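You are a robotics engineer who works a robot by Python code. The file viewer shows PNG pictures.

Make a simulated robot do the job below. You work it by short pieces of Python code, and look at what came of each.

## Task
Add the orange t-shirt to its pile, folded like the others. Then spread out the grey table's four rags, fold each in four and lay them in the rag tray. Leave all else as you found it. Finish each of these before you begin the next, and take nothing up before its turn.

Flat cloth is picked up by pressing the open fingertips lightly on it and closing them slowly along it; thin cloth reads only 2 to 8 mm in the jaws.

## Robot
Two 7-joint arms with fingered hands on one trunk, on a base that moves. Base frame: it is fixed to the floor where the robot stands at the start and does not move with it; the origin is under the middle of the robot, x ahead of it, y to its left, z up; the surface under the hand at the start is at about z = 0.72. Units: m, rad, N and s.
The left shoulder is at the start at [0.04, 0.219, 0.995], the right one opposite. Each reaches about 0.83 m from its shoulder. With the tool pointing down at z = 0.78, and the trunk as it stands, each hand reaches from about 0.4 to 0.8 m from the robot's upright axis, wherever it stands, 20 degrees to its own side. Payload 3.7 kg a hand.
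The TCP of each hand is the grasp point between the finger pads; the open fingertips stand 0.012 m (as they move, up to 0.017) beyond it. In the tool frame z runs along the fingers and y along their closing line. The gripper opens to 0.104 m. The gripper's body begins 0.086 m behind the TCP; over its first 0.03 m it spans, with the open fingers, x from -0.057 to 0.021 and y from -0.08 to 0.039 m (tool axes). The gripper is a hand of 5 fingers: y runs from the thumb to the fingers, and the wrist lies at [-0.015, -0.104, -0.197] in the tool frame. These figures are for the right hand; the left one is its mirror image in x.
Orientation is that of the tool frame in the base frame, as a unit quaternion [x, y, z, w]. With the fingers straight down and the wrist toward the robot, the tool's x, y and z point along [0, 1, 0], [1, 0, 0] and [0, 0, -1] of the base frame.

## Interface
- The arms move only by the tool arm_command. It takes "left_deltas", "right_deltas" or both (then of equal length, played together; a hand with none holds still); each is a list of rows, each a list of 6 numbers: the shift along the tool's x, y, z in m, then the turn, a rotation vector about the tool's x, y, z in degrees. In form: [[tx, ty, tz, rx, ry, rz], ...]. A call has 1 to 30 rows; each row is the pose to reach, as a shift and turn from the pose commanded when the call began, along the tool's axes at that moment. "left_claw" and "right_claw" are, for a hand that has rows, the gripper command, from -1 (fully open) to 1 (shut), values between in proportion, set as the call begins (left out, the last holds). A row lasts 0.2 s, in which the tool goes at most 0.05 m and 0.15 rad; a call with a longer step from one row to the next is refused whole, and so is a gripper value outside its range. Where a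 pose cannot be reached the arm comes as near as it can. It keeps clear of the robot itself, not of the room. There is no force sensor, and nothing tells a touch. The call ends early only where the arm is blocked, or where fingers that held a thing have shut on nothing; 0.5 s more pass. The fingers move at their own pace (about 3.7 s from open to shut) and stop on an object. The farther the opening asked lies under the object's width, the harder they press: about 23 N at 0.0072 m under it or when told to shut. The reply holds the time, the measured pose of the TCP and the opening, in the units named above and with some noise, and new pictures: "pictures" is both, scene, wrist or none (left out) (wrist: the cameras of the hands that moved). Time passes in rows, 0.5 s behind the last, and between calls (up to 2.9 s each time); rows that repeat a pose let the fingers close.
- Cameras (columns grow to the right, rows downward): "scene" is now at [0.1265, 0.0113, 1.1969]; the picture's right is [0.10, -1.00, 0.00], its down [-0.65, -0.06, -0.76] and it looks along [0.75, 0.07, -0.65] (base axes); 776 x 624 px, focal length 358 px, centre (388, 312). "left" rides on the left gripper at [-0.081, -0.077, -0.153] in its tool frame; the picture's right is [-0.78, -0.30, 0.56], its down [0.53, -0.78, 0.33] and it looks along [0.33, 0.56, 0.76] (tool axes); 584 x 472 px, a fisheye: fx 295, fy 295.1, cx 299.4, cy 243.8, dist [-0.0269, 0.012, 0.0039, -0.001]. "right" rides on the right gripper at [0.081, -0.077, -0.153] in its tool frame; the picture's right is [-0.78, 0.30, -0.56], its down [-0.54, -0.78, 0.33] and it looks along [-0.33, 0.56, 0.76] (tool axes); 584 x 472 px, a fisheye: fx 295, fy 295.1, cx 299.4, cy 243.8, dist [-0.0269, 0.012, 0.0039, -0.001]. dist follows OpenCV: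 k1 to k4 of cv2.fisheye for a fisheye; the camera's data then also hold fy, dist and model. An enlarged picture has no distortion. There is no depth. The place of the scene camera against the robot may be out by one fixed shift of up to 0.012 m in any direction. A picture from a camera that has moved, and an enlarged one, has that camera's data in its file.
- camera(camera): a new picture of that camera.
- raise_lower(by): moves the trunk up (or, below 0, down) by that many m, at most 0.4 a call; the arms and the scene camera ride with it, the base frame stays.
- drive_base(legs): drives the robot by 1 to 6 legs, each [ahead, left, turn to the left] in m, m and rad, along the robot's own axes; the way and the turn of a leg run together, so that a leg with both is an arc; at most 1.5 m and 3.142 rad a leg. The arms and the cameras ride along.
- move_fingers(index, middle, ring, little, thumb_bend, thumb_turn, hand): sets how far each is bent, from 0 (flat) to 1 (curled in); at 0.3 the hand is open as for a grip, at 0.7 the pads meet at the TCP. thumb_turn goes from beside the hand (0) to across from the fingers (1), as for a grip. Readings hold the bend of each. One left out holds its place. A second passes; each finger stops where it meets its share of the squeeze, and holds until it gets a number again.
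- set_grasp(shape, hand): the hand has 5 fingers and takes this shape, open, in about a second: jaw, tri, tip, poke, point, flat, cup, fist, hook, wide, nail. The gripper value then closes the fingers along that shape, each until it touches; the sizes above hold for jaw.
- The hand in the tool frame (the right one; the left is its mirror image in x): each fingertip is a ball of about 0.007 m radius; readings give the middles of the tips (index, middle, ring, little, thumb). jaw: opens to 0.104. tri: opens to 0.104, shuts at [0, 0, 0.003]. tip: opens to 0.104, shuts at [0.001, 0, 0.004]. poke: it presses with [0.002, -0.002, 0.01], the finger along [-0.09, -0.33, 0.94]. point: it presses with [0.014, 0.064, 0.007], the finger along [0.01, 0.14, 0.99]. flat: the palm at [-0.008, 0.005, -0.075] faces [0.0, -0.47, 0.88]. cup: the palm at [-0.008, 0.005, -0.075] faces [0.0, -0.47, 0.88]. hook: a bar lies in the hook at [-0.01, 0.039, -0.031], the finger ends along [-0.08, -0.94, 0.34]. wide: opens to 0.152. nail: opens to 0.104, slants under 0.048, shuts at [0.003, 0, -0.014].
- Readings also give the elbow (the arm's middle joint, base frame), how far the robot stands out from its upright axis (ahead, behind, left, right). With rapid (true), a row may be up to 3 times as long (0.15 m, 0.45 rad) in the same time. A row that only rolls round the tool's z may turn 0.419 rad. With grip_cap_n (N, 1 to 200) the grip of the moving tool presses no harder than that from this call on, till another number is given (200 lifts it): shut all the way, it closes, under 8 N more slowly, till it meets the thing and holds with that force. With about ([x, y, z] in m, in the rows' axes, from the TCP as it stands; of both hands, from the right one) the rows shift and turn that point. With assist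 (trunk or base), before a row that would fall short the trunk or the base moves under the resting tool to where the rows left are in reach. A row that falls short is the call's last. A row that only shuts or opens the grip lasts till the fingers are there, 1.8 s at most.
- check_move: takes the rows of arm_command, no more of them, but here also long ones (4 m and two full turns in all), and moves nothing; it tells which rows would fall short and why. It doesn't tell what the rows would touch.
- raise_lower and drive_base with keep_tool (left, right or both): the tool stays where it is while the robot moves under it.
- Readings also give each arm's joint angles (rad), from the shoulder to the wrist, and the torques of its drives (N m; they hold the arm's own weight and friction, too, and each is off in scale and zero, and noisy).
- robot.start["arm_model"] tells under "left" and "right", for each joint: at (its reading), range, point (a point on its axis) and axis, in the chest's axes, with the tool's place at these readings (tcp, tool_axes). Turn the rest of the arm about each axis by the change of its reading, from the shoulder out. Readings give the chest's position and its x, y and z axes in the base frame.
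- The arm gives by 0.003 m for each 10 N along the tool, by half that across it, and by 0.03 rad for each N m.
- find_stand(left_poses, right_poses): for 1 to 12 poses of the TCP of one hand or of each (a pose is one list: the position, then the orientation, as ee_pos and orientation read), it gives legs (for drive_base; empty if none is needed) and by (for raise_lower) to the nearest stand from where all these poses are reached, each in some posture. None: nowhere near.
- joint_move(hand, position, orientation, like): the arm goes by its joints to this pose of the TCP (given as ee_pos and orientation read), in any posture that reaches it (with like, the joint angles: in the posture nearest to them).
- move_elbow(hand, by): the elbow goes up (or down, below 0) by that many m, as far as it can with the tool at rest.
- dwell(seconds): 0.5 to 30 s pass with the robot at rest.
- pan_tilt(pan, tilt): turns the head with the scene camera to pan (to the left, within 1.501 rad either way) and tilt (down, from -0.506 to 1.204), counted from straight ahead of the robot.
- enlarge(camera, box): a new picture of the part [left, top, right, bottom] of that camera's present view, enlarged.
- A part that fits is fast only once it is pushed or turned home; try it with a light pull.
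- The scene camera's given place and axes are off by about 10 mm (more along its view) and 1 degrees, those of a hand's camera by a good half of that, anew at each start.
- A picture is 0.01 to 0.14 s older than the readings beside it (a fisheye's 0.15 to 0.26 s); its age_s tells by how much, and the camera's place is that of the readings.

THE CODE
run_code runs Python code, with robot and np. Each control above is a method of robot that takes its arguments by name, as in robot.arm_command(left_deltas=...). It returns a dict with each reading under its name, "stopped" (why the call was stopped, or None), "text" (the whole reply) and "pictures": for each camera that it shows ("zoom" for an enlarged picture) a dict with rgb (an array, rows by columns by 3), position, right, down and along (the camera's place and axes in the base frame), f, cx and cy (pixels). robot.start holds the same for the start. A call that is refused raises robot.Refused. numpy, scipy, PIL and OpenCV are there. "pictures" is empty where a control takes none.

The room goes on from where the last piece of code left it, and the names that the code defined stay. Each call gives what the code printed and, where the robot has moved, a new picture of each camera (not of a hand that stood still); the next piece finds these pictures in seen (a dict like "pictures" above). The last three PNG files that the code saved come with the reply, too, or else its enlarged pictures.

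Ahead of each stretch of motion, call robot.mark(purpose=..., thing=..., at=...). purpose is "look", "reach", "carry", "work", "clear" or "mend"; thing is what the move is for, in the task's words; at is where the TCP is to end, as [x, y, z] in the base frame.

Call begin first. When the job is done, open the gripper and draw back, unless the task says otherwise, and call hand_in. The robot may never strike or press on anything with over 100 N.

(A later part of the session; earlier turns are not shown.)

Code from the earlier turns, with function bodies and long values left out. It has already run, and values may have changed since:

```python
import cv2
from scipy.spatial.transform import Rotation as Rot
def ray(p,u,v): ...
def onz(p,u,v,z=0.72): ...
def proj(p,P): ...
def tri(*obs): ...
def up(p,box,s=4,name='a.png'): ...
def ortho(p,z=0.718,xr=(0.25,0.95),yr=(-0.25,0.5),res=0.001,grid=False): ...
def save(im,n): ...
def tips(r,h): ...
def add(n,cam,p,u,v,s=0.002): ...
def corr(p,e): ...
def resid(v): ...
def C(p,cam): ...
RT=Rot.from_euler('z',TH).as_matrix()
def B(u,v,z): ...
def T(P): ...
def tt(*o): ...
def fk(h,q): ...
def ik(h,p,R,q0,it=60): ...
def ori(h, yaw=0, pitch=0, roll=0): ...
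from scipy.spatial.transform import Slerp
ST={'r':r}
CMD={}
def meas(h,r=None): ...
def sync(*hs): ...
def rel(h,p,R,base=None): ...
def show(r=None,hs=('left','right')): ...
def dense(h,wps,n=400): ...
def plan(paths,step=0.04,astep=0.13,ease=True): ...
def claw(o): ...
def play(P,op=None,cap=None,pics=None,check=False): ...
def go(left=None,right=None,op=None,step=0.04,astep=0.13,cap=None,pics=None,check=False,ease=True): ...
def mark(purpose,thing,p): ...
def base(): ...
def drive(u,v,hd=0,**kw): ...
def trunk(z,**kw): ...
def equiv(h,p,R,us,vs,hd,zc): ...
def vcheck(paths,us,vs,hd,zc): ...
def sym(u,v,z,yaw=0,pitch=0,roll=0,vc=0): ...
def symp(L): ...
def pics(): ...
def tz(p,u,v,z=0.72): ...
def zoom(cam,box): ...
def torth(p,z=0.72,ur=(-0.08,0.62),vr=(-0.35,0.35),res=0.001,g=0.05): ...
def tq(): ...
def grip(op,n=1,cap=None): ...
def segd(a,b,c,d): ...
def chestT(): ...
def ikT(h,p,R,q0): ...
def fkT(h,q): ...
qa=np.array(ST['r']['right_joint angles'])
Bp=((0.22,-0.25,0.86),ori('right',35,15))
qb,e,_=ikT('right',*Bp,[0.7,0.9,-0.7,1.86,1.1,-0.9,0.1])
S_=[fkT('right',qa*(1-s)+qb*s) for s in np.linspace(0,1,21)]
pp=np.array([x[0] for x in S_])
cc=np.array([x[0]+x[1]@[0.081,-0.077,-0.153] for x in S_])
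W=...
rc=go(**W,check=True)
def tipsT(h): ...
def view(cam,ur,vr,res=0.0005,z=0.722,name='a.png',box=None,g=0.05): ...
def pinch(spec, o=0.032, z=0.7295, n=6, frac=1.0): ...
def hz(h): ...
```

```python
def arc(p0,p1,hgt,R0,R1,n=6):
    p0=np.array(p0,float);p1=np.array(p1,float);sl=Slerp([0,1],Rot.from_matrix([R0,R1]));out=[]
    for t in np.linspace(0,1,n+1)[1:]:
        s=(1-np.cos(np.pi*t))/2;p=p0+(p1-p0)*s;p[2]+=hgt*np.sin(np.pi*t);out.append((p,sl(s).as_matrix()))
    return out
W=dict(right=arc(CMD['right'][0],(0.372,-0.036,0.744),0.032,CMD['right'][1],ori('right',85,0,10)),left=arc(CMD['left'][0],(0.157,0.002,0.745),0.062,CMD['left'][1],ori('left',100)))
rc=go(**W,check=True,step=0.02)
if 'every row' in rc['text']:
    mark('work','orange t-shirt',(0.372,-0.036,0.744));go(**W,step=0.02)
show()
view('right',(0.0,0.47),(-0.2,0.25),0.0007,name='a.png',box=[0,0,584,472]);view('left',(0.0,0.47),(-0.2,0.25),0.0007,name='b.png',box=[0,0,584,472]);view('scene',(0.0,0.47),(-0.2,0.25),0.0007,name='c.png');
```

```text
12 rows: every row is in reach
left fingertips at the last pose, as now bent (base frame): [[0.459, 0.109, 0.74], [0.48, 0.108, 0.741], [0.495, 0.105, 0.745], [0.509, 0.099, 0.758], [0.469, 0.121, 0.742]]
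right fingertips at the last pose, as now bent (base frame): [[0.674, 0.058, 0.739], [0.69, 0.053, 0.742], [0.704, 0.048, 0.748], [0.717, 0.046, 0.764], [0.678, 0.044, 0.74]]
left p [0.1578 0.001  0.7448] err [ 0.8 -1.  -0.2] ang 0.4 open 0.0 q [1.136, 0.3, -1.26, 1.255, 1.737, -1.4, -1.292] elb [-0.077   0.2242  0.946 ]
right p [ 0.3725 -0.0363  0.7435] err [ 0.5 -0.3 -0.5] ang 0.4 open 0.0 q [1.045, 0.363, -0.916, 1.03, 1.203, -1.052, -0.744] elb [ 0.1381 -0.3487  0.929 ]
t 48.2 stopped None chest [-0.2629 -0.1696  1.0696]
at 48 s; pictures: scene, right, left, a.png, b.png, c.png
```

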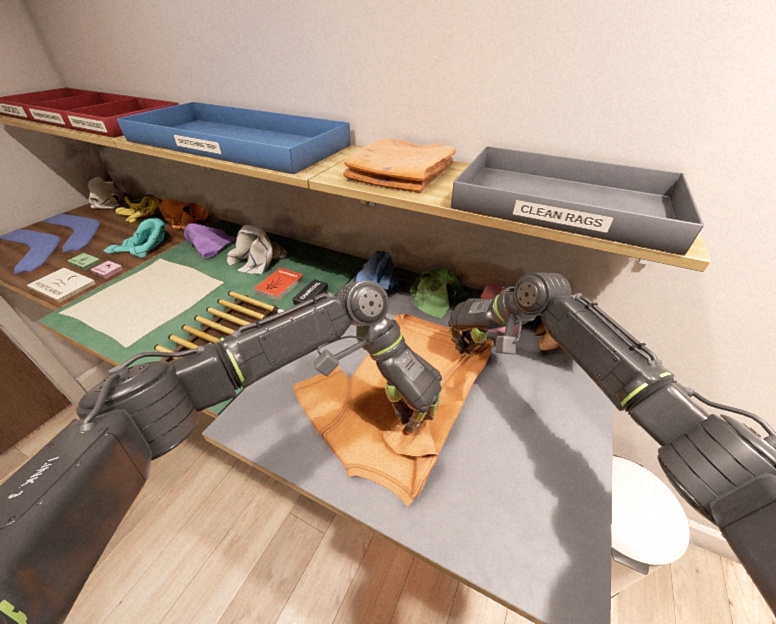

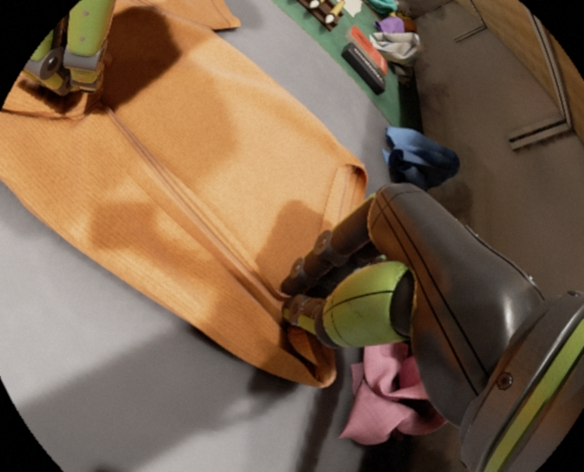

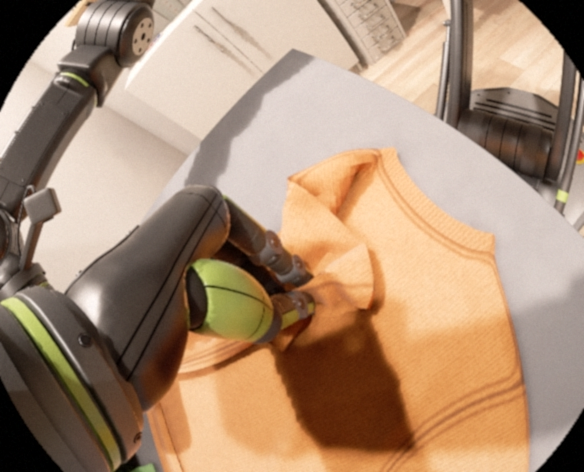

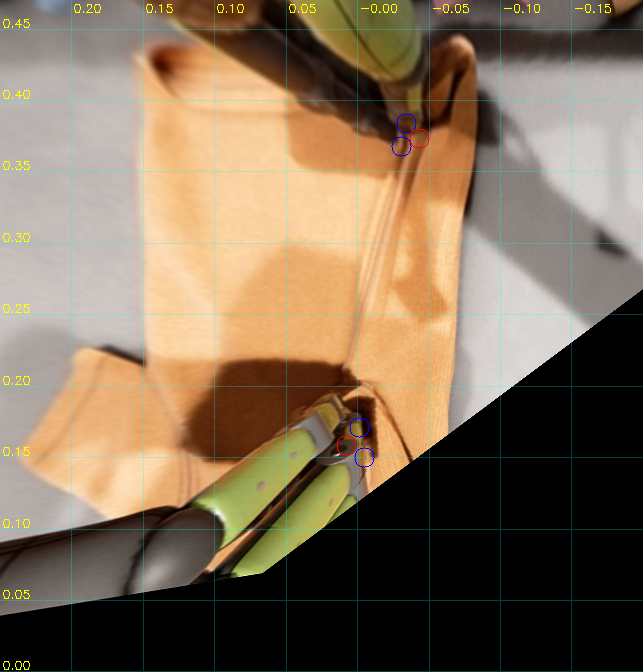

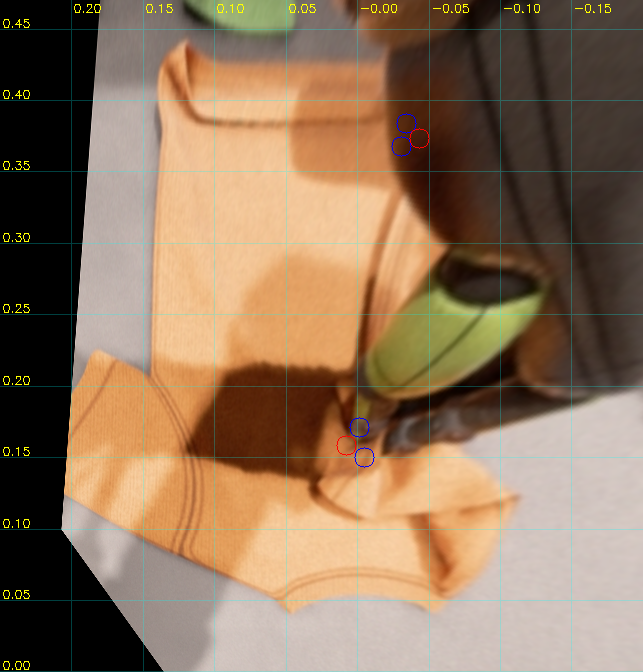

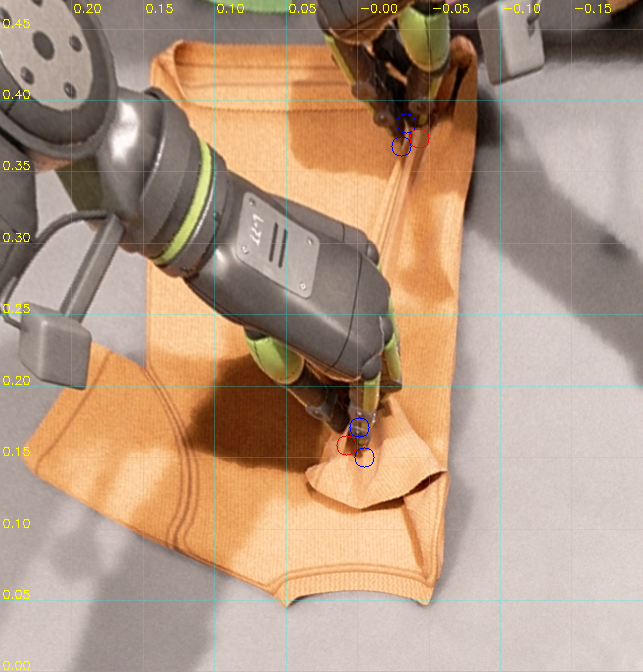

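```python
za=zoom('scene',[330,340,510,520]);zb=zoom('left',[240,120,440,340])
P={c:C(seen[c],c) for c in seen}
print(tt((P['left'],290,178),(P['scene'],438,455)))
```

```text
(array([ 0.1165, -0.0658,  0.7624]), array([0.0023, 0.0023]))
at 48 s; pictures: 088_zoom.png, 089_zoom.png
```

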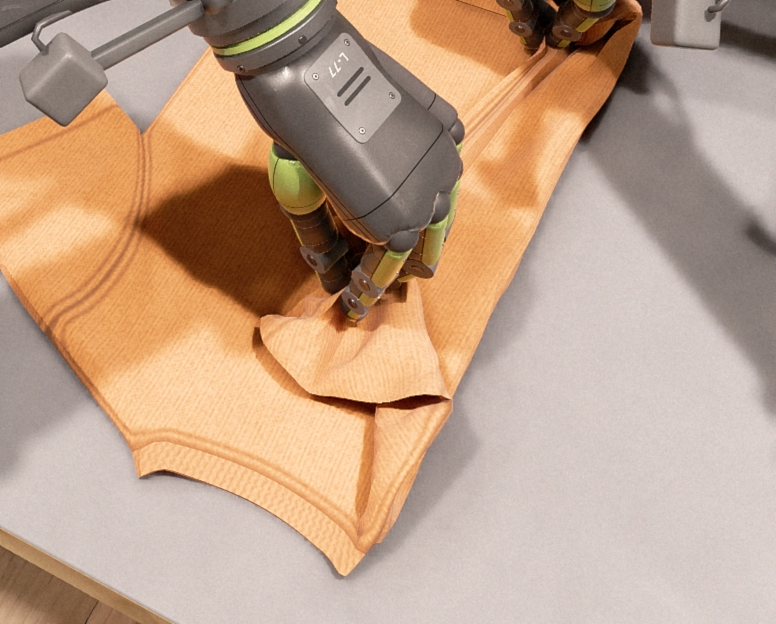

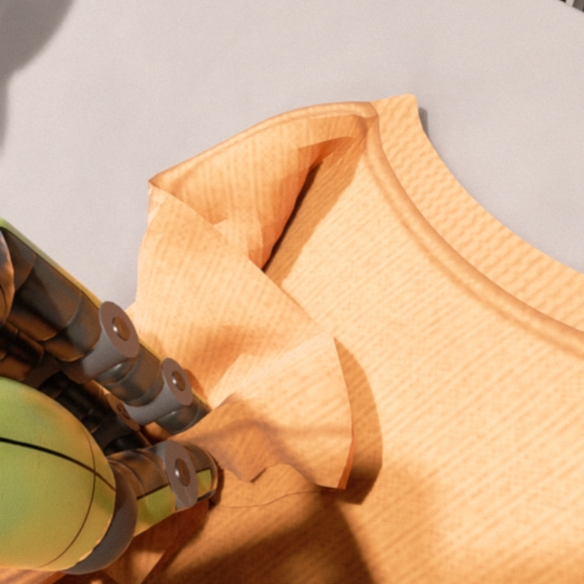

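```python
W=dict(right=[((0.372,-0.027,0.742),ori('right',85,0,10))],left=[((0.153,0.012,0.745),ori('left',120,40))])
rc=go(**W,check=True,step=0.02)
if 'every row' in rc['text']:
    mark('work','orange t-shirt',(0.153,0.012,0.745));go(**W,step=0.02)
show()
za=zoom('scene',[330,340,510,520]);zb=zoom('left',[240,120,480,400])
```

```text
7 rows: left hand would fall short: row 6, 7 (row 6: the arm is stretched; short by 0.002 m and 0.122 rad; the last pose is in reach with the trunk moved by -0.15 m; with assist the robot looks for a place from which the rows are in reach)
left fingertips at the last pose, as now bent (base frame): [[0.454, 0.12, 0.746], [0.474, 0.113, 0.742], [0.488, 0.107, 0.745], [0.504, 0.103, 0.756], [0.466, 0.127, 0.738]]
right fingertips at the last pose, as now bent (base frame): [[0.675, 0.068, 0.737], [0.691, 0.062, 0.74], [0.705, 0.057, 0.746], [0.718, 0.055, 0.762], [0.68, 0.054, 0.738]]
left p [0.1578 0.001  0.7448] err [ 0.8 -1.  -0.2] ang 0.4 open 0.0 q [1.136, 0.3, -1.26, 1.255, 1.737, -1.4, -1.292] elb [-0.077   0.2242  0.946 ]
right p [ 0.3725 -0.0363  0.7435] err [ 0.5 -0.3 -0.5] ang 0.4 open 0.0 q [1.045, 0.363, -0.916, 1.03, 1.203, -1.052, -0.744] elb [ 0.1381 -0.3487  0.929 ]
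t 48.2 stopped None chest [-0.2629 -0.1696  1.0696]
at 48 s; pictures: scene, 091_zoom.png, 092_zoom.png
```

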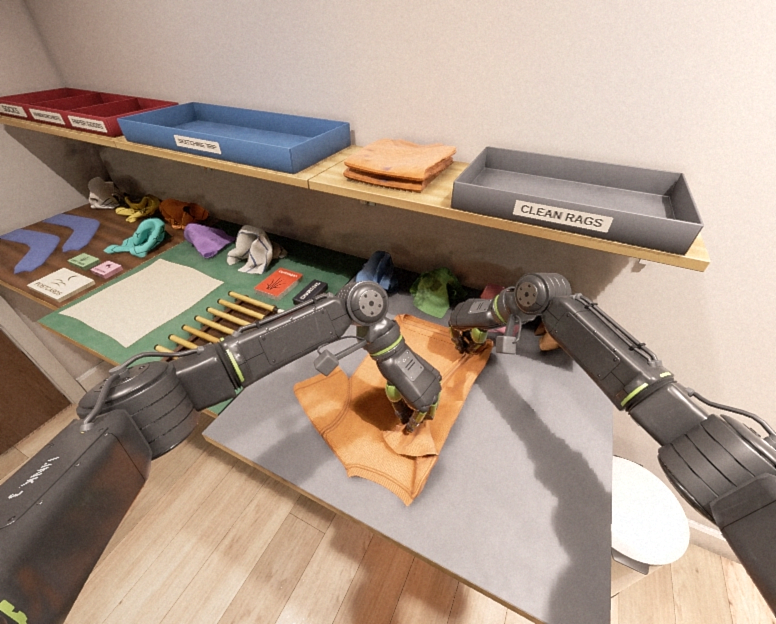

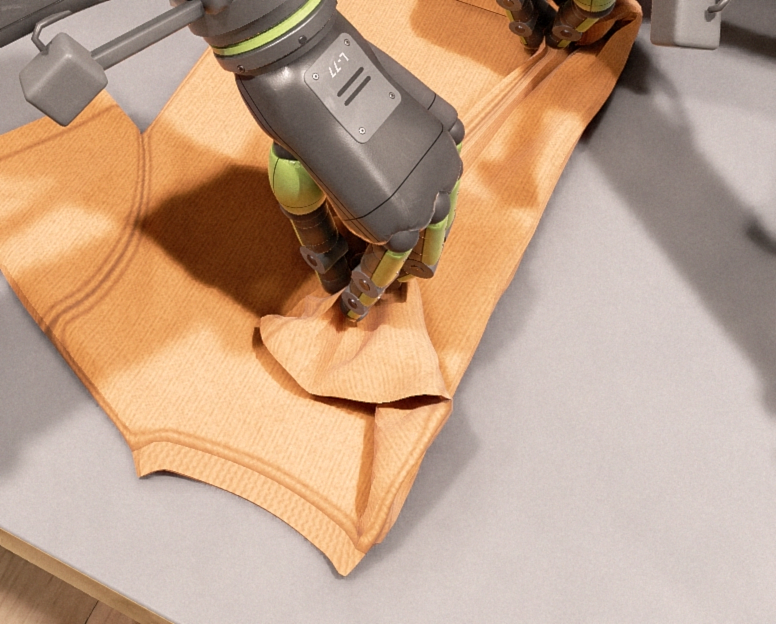

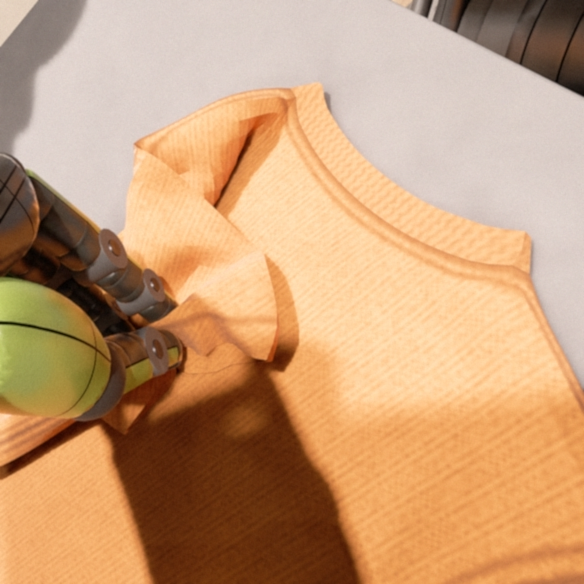

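```python
def run(W,purpose,thing,op=None,step=0.04,astep=0.13,cap=None,force=False):
    P=plan(W,step,astep)
    n=len(next(iter(P.values())))
    rr=robot.check_move(**{h+'_deltas':[rel(h,*x) for x in (P[h] if n<=30 else P[h][(n-1)%2::2])] for h in P})
    if 'every row' not in rr['text'] and not force:
        print('NOT RUN',n,rr['text'].split('\n')[0]);return None
    h='right' if 'right' in P else 'left'
    mark(purpose,thing,P[h][-1][0])
    return play(P,op,cap)
W=dict(right=[((0.372,-0.027,0.742),ori('right',85,0,10))],left=[((0.153,0.012,0.745),ori('left',102,42))])
run(W,'work','orange t-shirt',step=0.02)
show()
za=zoom('scene',[330,340,510,520]);zb=zoom('left',[240,120,480,400])
```

```text
left p [0.1527 0.0123 0.7448] err [-0.3  0.3 -0.2] ang 0.2 open 0.0 q [0.998, 0.148, -0.97, 0.546, 2.175, -1.787, -1.874] elb [-0.07    0.1776  0.9081]
right p [ 0.3722 -0.0273  0.7413] err [ 0.2 -0.3 -0.7] ang 0.4 open 0.0 q [1.052, 0.337, -0.922, 1.0, 1.196, -1.044, -0.745] elb [ 0.1372 -0.3407  0.9298]
t 50.9 stopped None chest [-0.2629 -0.1694  1.0696]
at 51 s; pictures: scene, right, left, 096_zoom.png, 097_zoom.png
```

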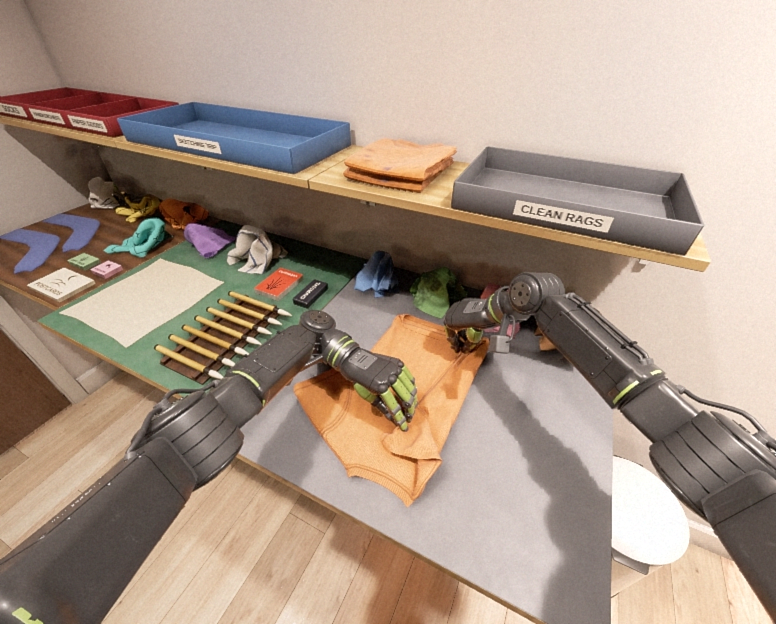

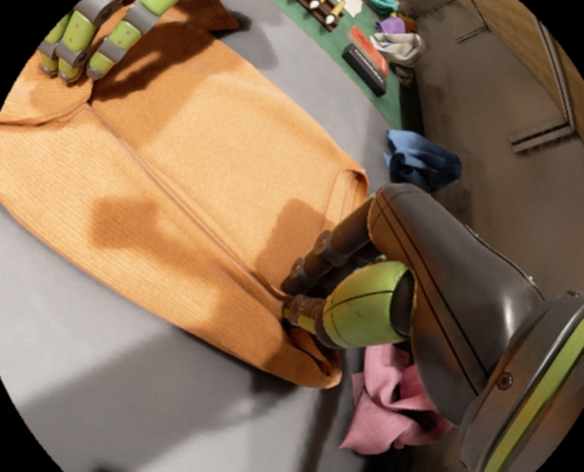

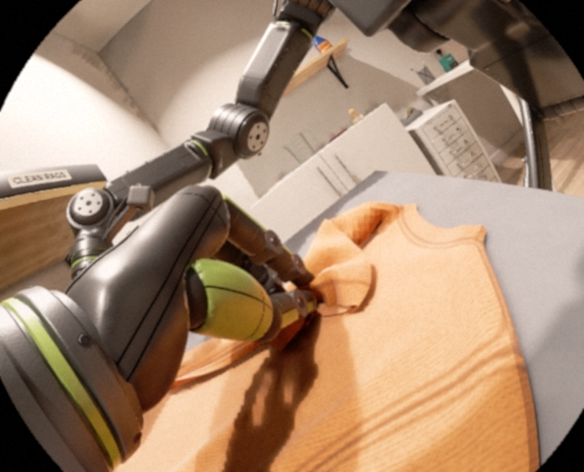

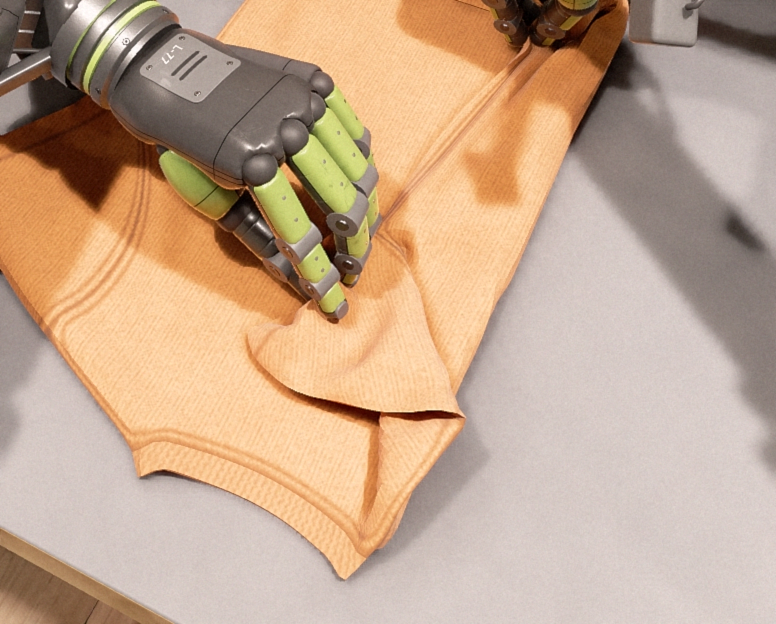

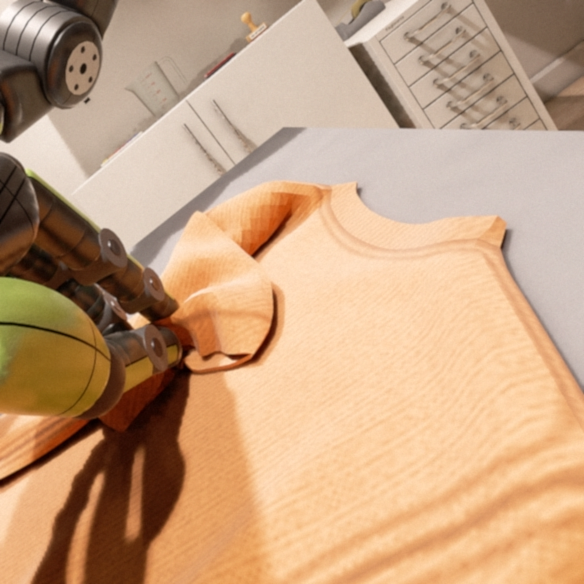

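```python
op={'left':0.032,'right':0.032}
mark('clear','orange t-shirt',(0.36,-0.05,0.80))
P=plan(dict(right=[((0.372,-0.027,0.747),ori('right',85,0,10))],left=[((0.153,0.012,0.756),ori('left',100,32))]),step=0.003,astep=0.04)
play(P,op)
run(dict(right=[((0.37,-0.03,0.77),ori('right',80,0,8)),((0.33,-0.1,0.80),ori('right',65))],left=[((0.153,0.02,0.78),ori('left',97,25)),((0.13,0.10,0.81),ori('left',70,10))]),'clear','orange t-shirt')
show()
view('right',(0.0,0.47),(-0.2,0.25),0.0007,name='a.png',box=[0,0,584,472]);view('scene',(0.0,0.47),(-0.2,0.25),0.0007,name='c.png');save(zoom('scene',[330,340,510,520])['rgb'],'b.png')
```

```text
left p [0.1304 0.0993 0.8101] err [ 0.4 -0.7  0.1] ang 0.1 open 0.032 q [1.059, 0.745, -1.084, 1.6, 1.85, -1.175, -0.958] elb [-0.184   0.3169  0.9581]
right p [ 0.3302 -0.1001  0.7998] err [ 0.2 -0.1 -0.2] ang 0.1 open 0.032 q [0.986, 0.627, -0.867, 1.485, 1.145, -1.187, -0.133] elb [ 0.1309 -0.4338  0.9338]
t 54.6 stopped None chest [-0.2637 -0.1694  1.0689]
at 55 s; pictures: scene, right, left, a.png, c.png, b.png
```

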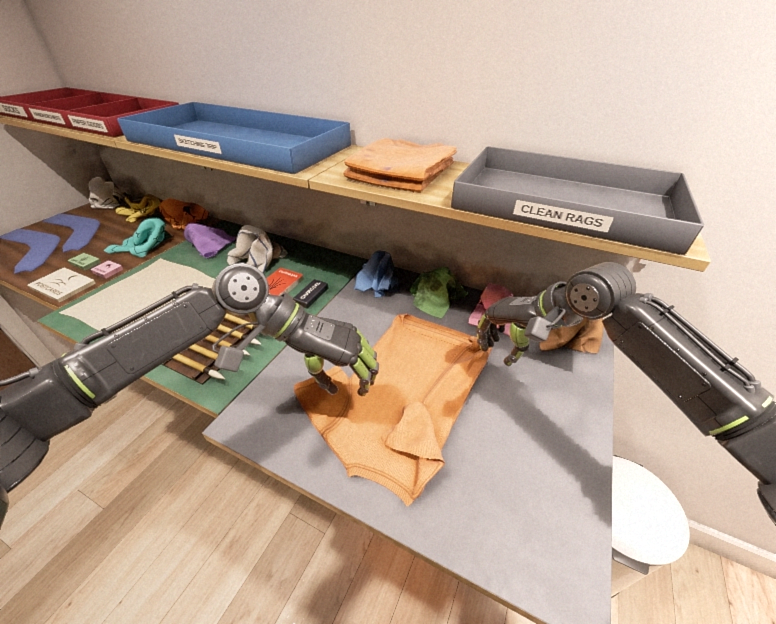

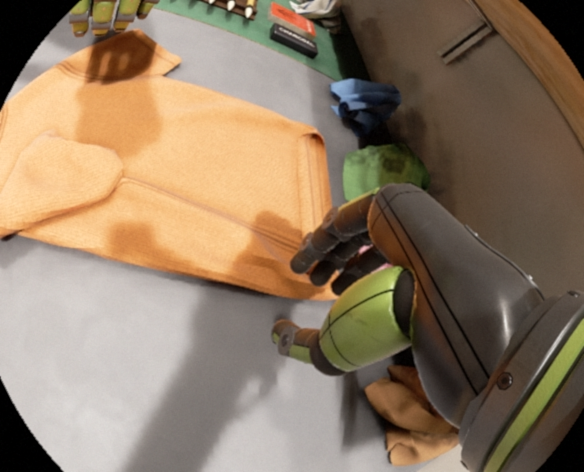

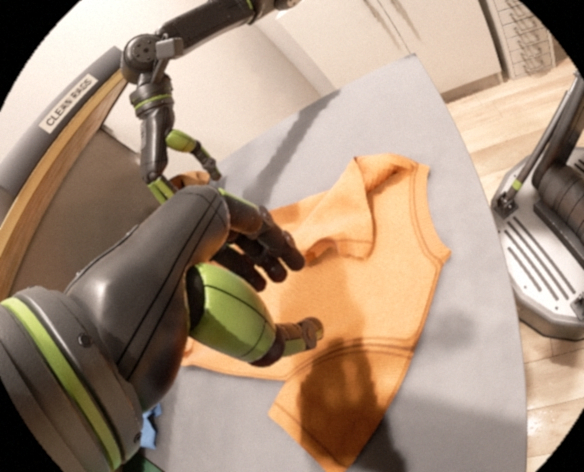

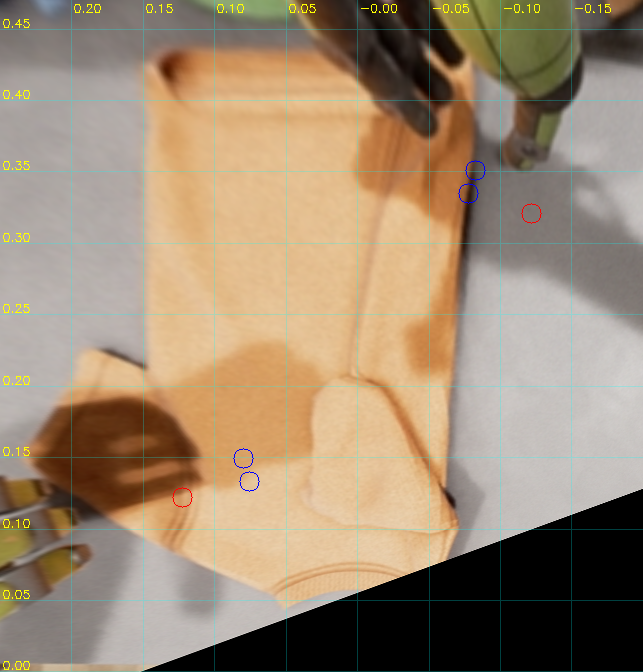

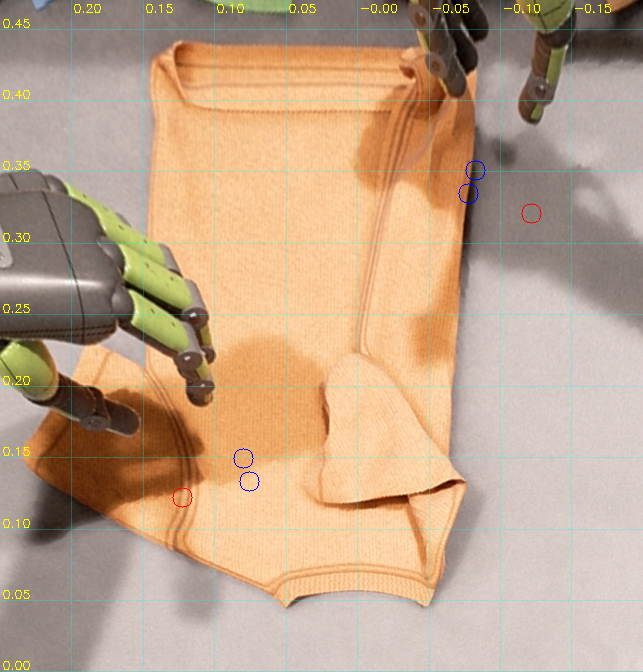

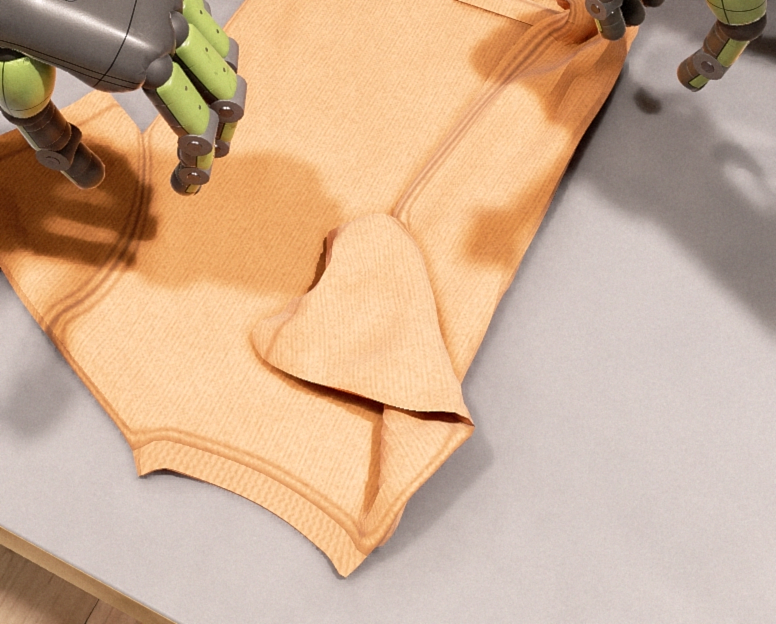

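```python
mark('reach','orange t-shirt',(0.368,0.14,0.755))
drive(-0.265,0.17,-22)
W=dict(left=[((0.35,0.145,0.79),ori('left',80)),((0.368,0.141,0.755),ori('left',80))],right=[((0.15,0.12,0.80),ori('right',62)),((0.152,0.228,0.755),ori('right',78))])
run(W,'reach','orange t-shirt')
show()
view('left',(0.25,0.47),(0.0,0.22),name='a.png');view('right',(0.05,0.27),(0.08,0.3),name='b.png');
```

```text
base [ -0.265   0.17  -21.946] None
left p [0.369  0.1412 0.7546] err [ 1.   0.2 -0.4] ang 0.3 open 0.032 q [1.124, 0.691, -1.143, 1.166, 1.62, -1.033, -0.723] elb [0.1448 0.4422 0.9661]
right p [0.1532 0.2285 0.7541] err [ 1.2  0.5 -0.9] ang 0.4 open 0.032 q [1.07, -0.093, -1.344, 1.37, 1.271, -1.114, -0.422] elb [-0.0338 -0.109   0.9229]
t 60.7 stopped None chest [-0.2606  0.1694  1.0691]
at 61 s; pictures: scene, right, left, a.png, b.png
```

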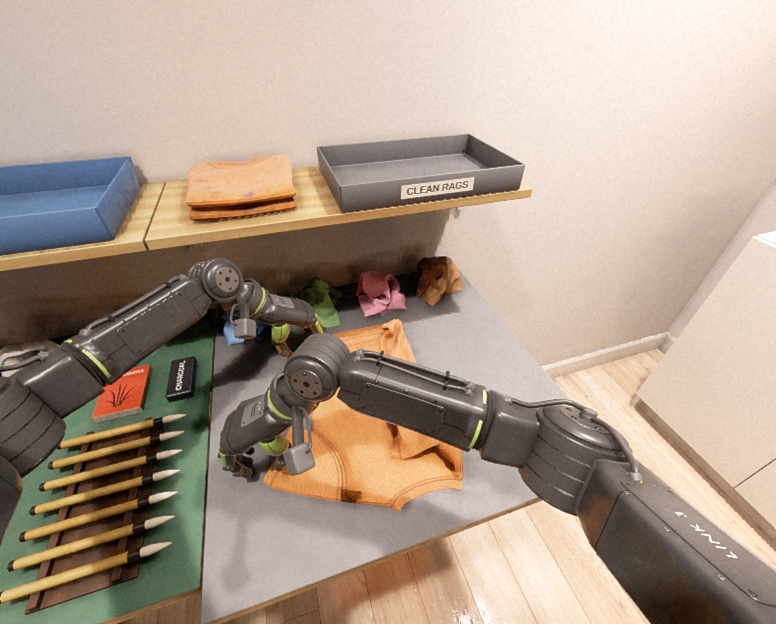

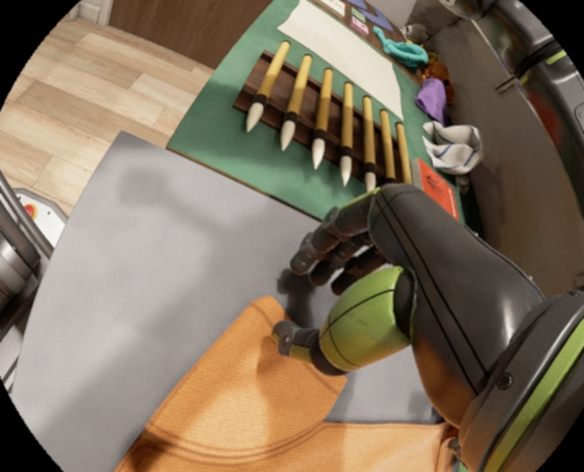

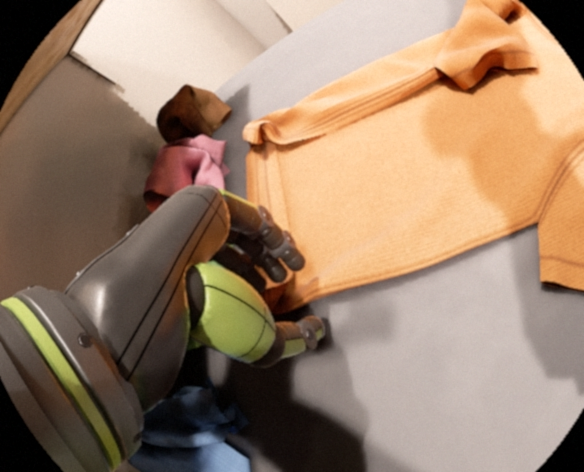

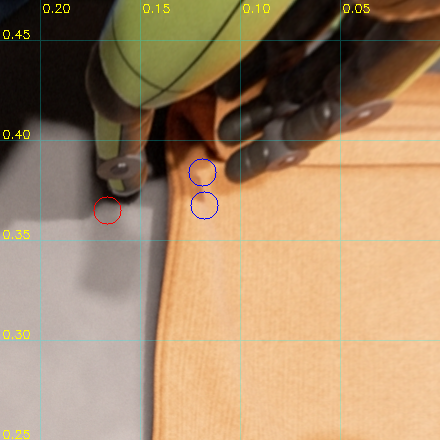

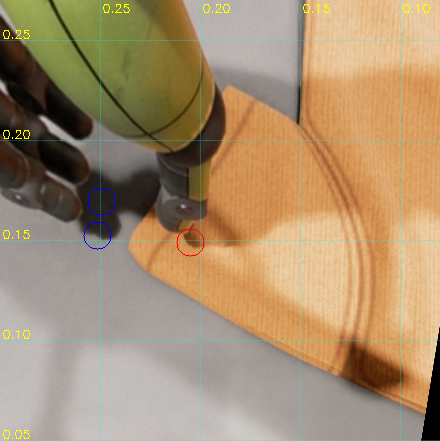

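```python
mark('reach','orange t-shirt',(0.146,0.21,0.7295))
pinch({'left':(0.366,0.133,ori('left',80),1),'right':(0.150,0.226,ori('right',78),-1)})
show()
hz('right');hz('left');
```

```text
left touch err [1.2 0.3 0.6]
right touch err [2.1 1.1 2.3]
left open 0.0 tips [[-0.0071, 0.0028, 0.004], [0.0103, 0.0023, 0.0044], [0.0277, 0.0002, 0.0], [0.0416, 0.0024, -0.012], [0.0001, -0.0071, 0.0036]]
right open 0.0 tips [[0.0065, 0.004, 0.0034], [-0.0074, 0.0007, 0.0051], [-0.0273, 0.0001, 0.0007], [-0.0427, 0.0006, -0.012], [0.0008, -0.002, 0.003]]
left p [0.3691 0.1171 0.7301] err [ 0.3 -0.2  0.6] ang 0.4 open 0.0 q [1.103, 0.609, -1.154, 1.08, 1.599, -0.991, -0.745] elb [0.1464 0.4182 0.954 ]
right p [0.1496 0.2113 0.7316] err [2.9 0.9 2.1] ang 0.4 open 0.0 q [1.148, -0.024, -1.506, 1.386, 1.389, -0.96, -0.424] elb [-0.0309 -0.1328  0.9401]
t 64.4 stopped None chest [-0.2615  0.1695  1.0683]
at 64 s; pictures: scene, right, left, 117_zoom.png, 118_zoom.png
```

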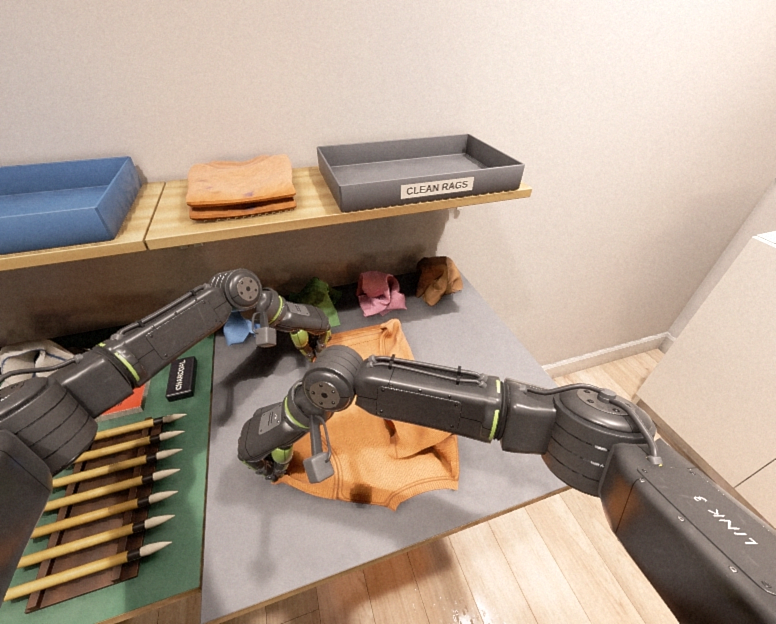

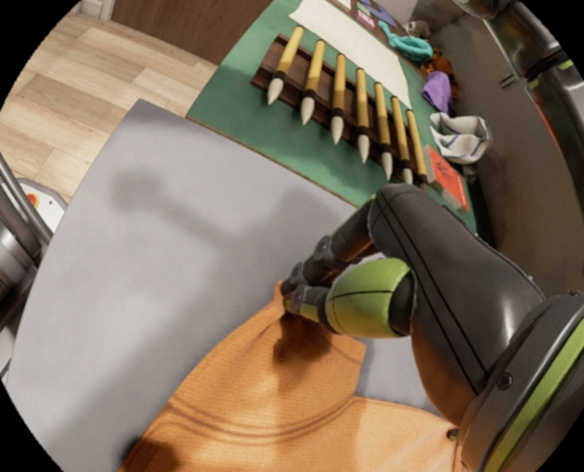

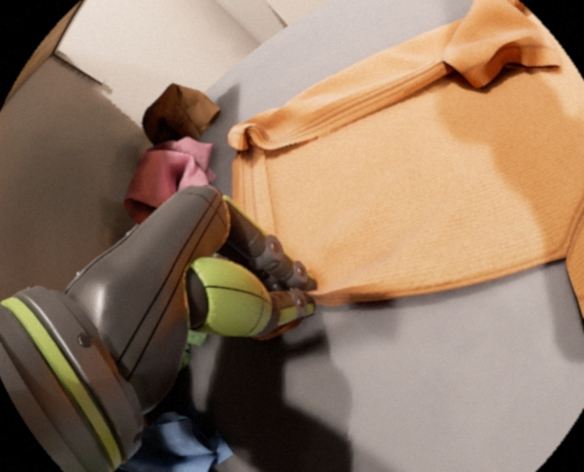

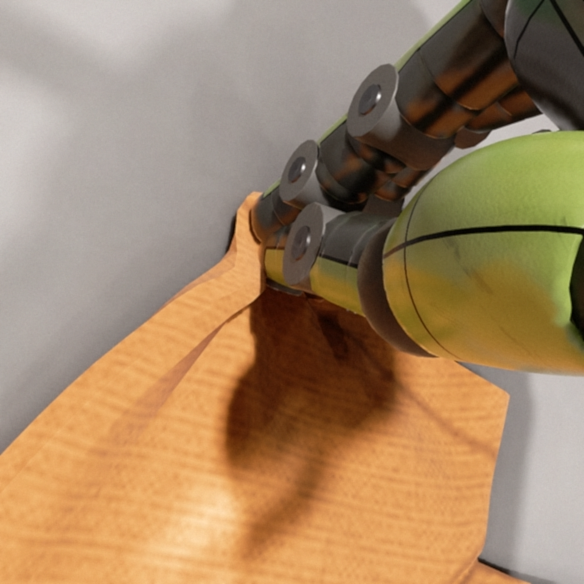

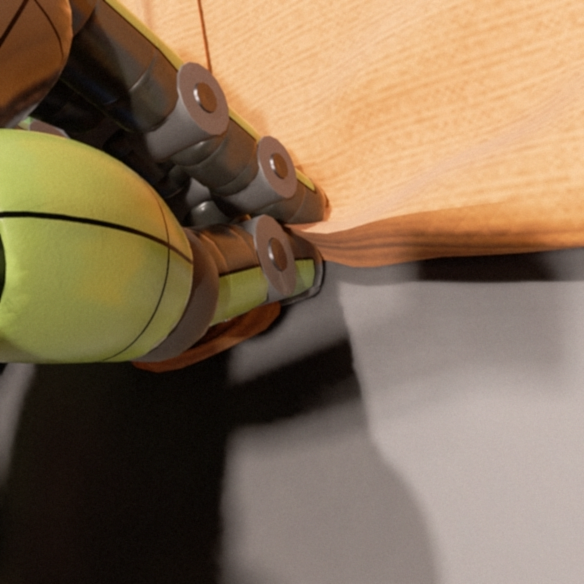

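```python
WL=arc(CMD['left'][0],(0.369,0.030,0.743),0.033,CMD['left'][1],ori('left',85,0,10))
WR=arc(CMD['right'][0],(0.148,-0.035,0.755),0.108,CMD['right'][1],ori('right',90,30))
run(dict(left=WL[:2],right=WR[:2]),'work','orange t-shirt',step=0.025)
show()
hz('right');hz('left');
```

```text
left p [0.3697 0.0956 0.7612] err [ 0.9  0.2 -0.3] ang 0.2 open 0.0 q [1.157, 0.593, -1.161, 1.136, 1.543, -1.012, -0.674] elb [0.1522 0.4109 0.9669]
right p [0.1485 0.1502 0.8292] err [ 1.4  1.1 -0.2] ang 0.3 open 0.0 q [1.23, 0.185, -1.319, 1.569, 1.621, -1.072, -0.557] elb [-0.0473 -0.1989  0.969 ]
t 66.9 stopped None chest [-0.2606  0.1687  1.0688]
at 67 s; pictures: scene, right, left, 122_zoom.png, 123_zoom.png
```

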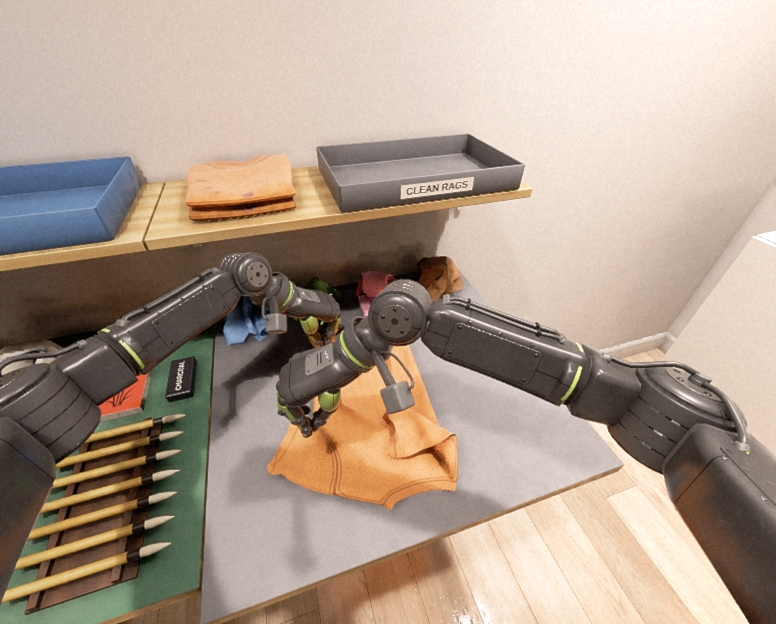

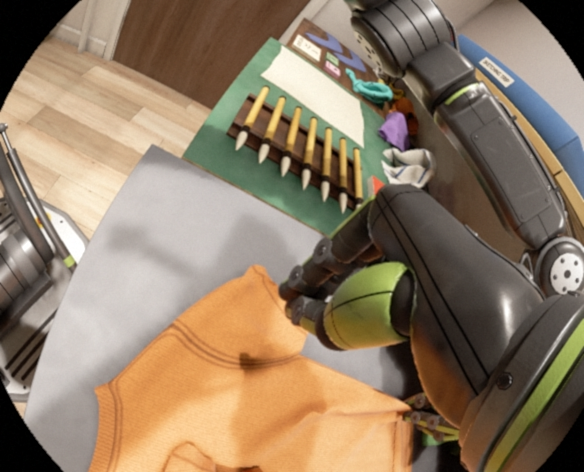

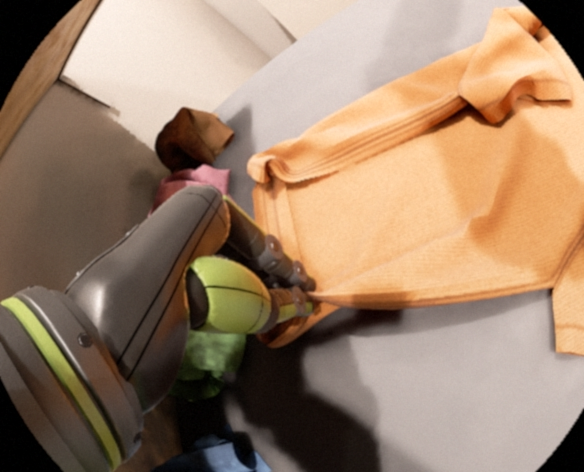

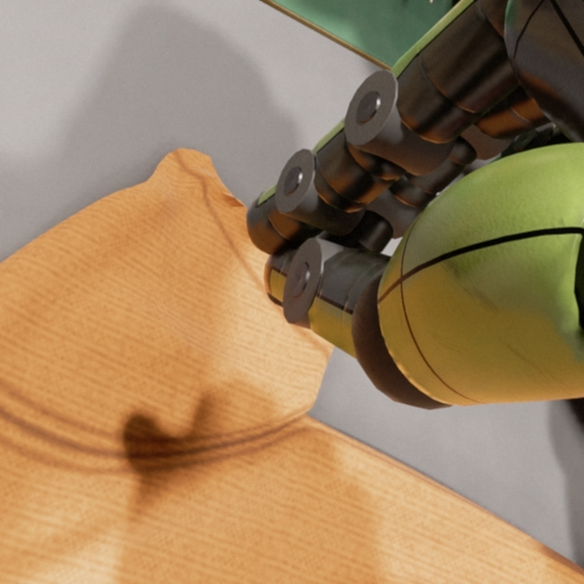

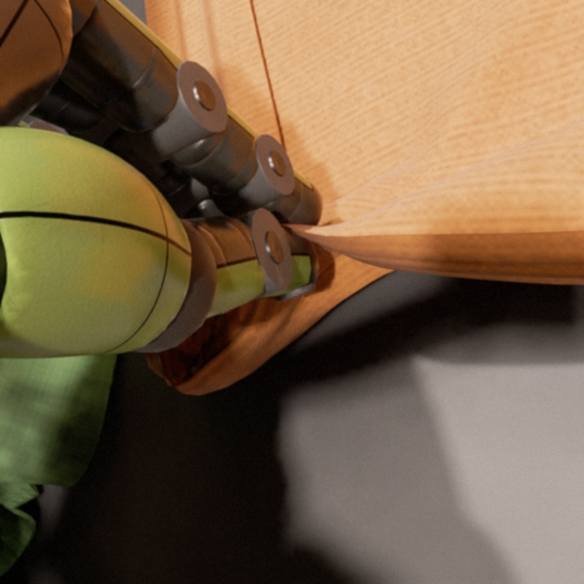

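```python
view('right',(0.02,0.28),(0.02,0.28),name='a.png');view('scene',(0.0,0.3),(-0.12,0.28),name='b.png');
```

```text
at 69 s; pictures: a.png, b.png
```

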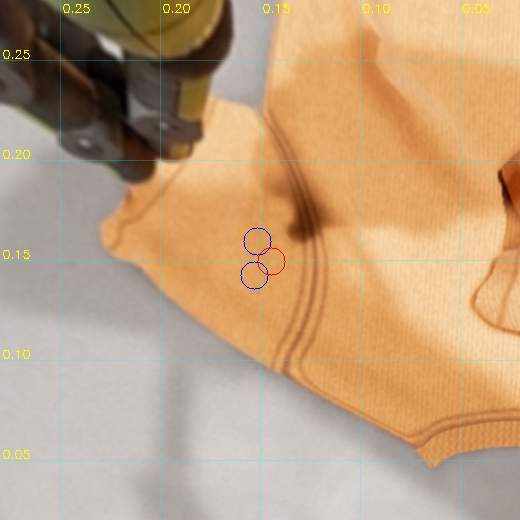

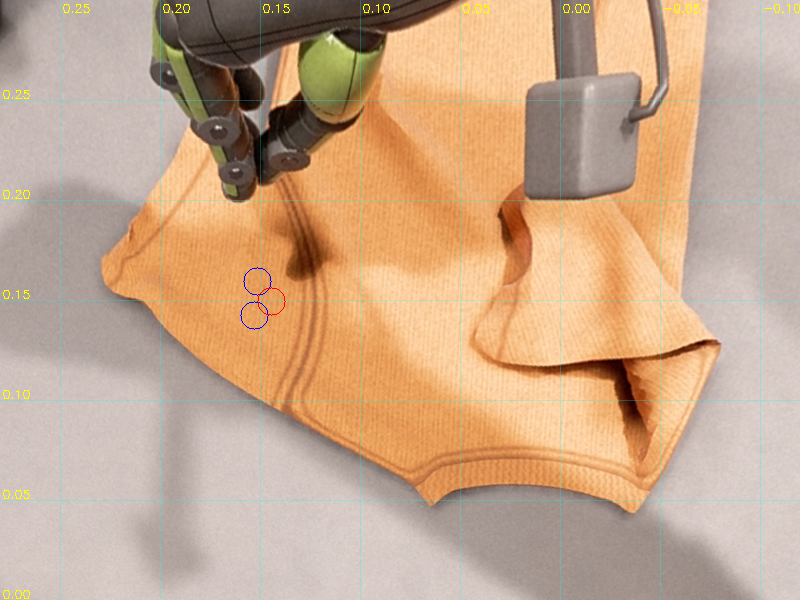

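```python
R_=ori('right',57)
run(dict(right=[((0.165,0.195,0.785),ori('right',62)),((0.170,0.204,0.752),R_)]),'mend','orange t-shirt',op={'right':0.045},step=0.012,astep=0.05)
print(ST['r']['right_opening'])
pinch({'right':(0.170,0.204,R_,-1)},o=0.045,z=0.7285,n=8,frac=0.6)
show()
hz('right');
```

```text
0.0448
right touch err [1.7 0.8 2.3]
right open 0.0 tips [[0.0066, 0.0046, 0.004], [-0.011, 0.0043, 0.0054], [-0.0273, -0.0001, -0.0001], [-0.0429, 0.0018, -0.0113], [-0.0015, -0.011, 0.0045]]
left p [0.3693 0.0964 0.7609] err [ 0.5  0.9 -0.6] ang 0.2 open 0.0 q [1.157, 0.593, -1.161, 1.134, 1.543, -1.012, -0.674] elb [0.152  0.4108 0.967 ]
right p [0.1644 0.1943 0.7314] err [1.7 1.7 2.9] ang 0.3 open 0.0 q [1.155, 0.035, -1.539, 1.506, 1.087, -0.918, 0.11] elb [-0.0363 -0.1503  0.9412]
t 75.4 stopped None chest [-0.2611  0.169   1.0684]
at 75 s; pictures: scene, right, 133_zoom.png
```

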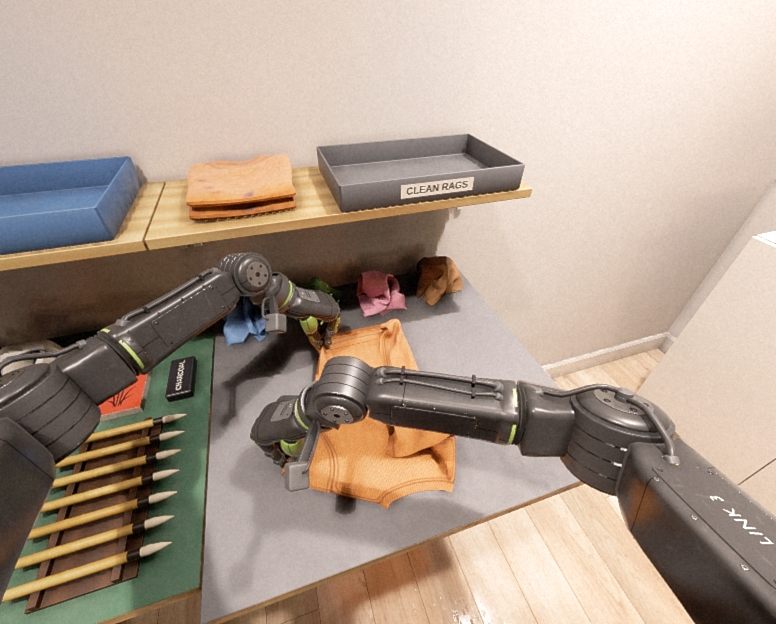

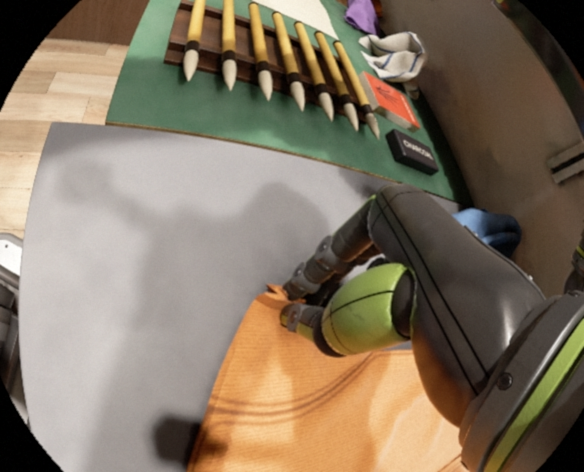

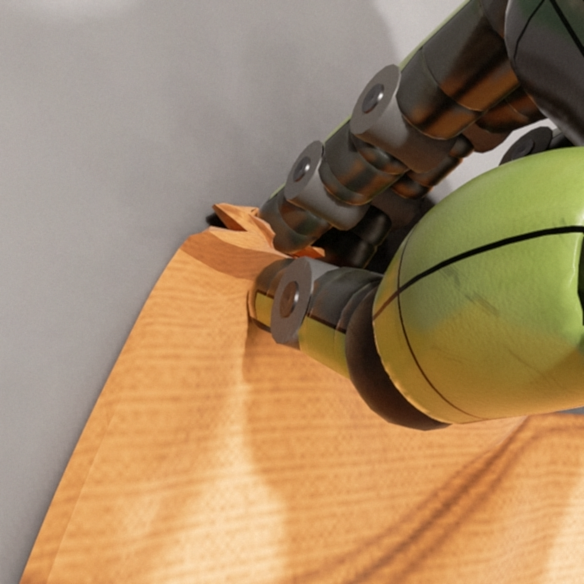

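```python
WR=arc(CMD['right'][0],(0.158,0.006,0.757),0.082,CMD['right'][1],ori('right',95,30))
WL2=[WL[1],WL[1],WL[2],WL[3],WL[4],WL[5]]
run(dict(left=WL2,right=WR),'work','orange t-shirt',step=0.022)
show()
view('left',(0.0,0.47),(-0.15,0.2),0.0007,name='a.png',box=[0,0,584,472]);view('scene',(0.0,0.47),(-0.15,0.2),0.0007,name='c.png');save(zoom('right',[120,150,400,430])['rgb'],'b.png')
```

```text
left p [0.3698 0.0314 0.7425] err [ 0.8  1.4 -0.5] ang 0.5 open 0.0 q [1.175, 0.445, -1.241, 1.066, 1.424, -0.89, -0.667] elb [0.1549 0.364  0.962 ]
right p [0.1592 0.0065 0.7573] err [1.2 0.5 0.3] ang 0.2 open 0.0 q [0.983, 0.323, -1.084, 1.042, 2.135, -1.431, -1.58] elb [-0.1    -0.2255  0.9081]
t 79.3 stopped None chest [-0.2605  0.168   1.0691]
at 79 s; pictures: scene, right, left, a.png, c.png, b.png
```

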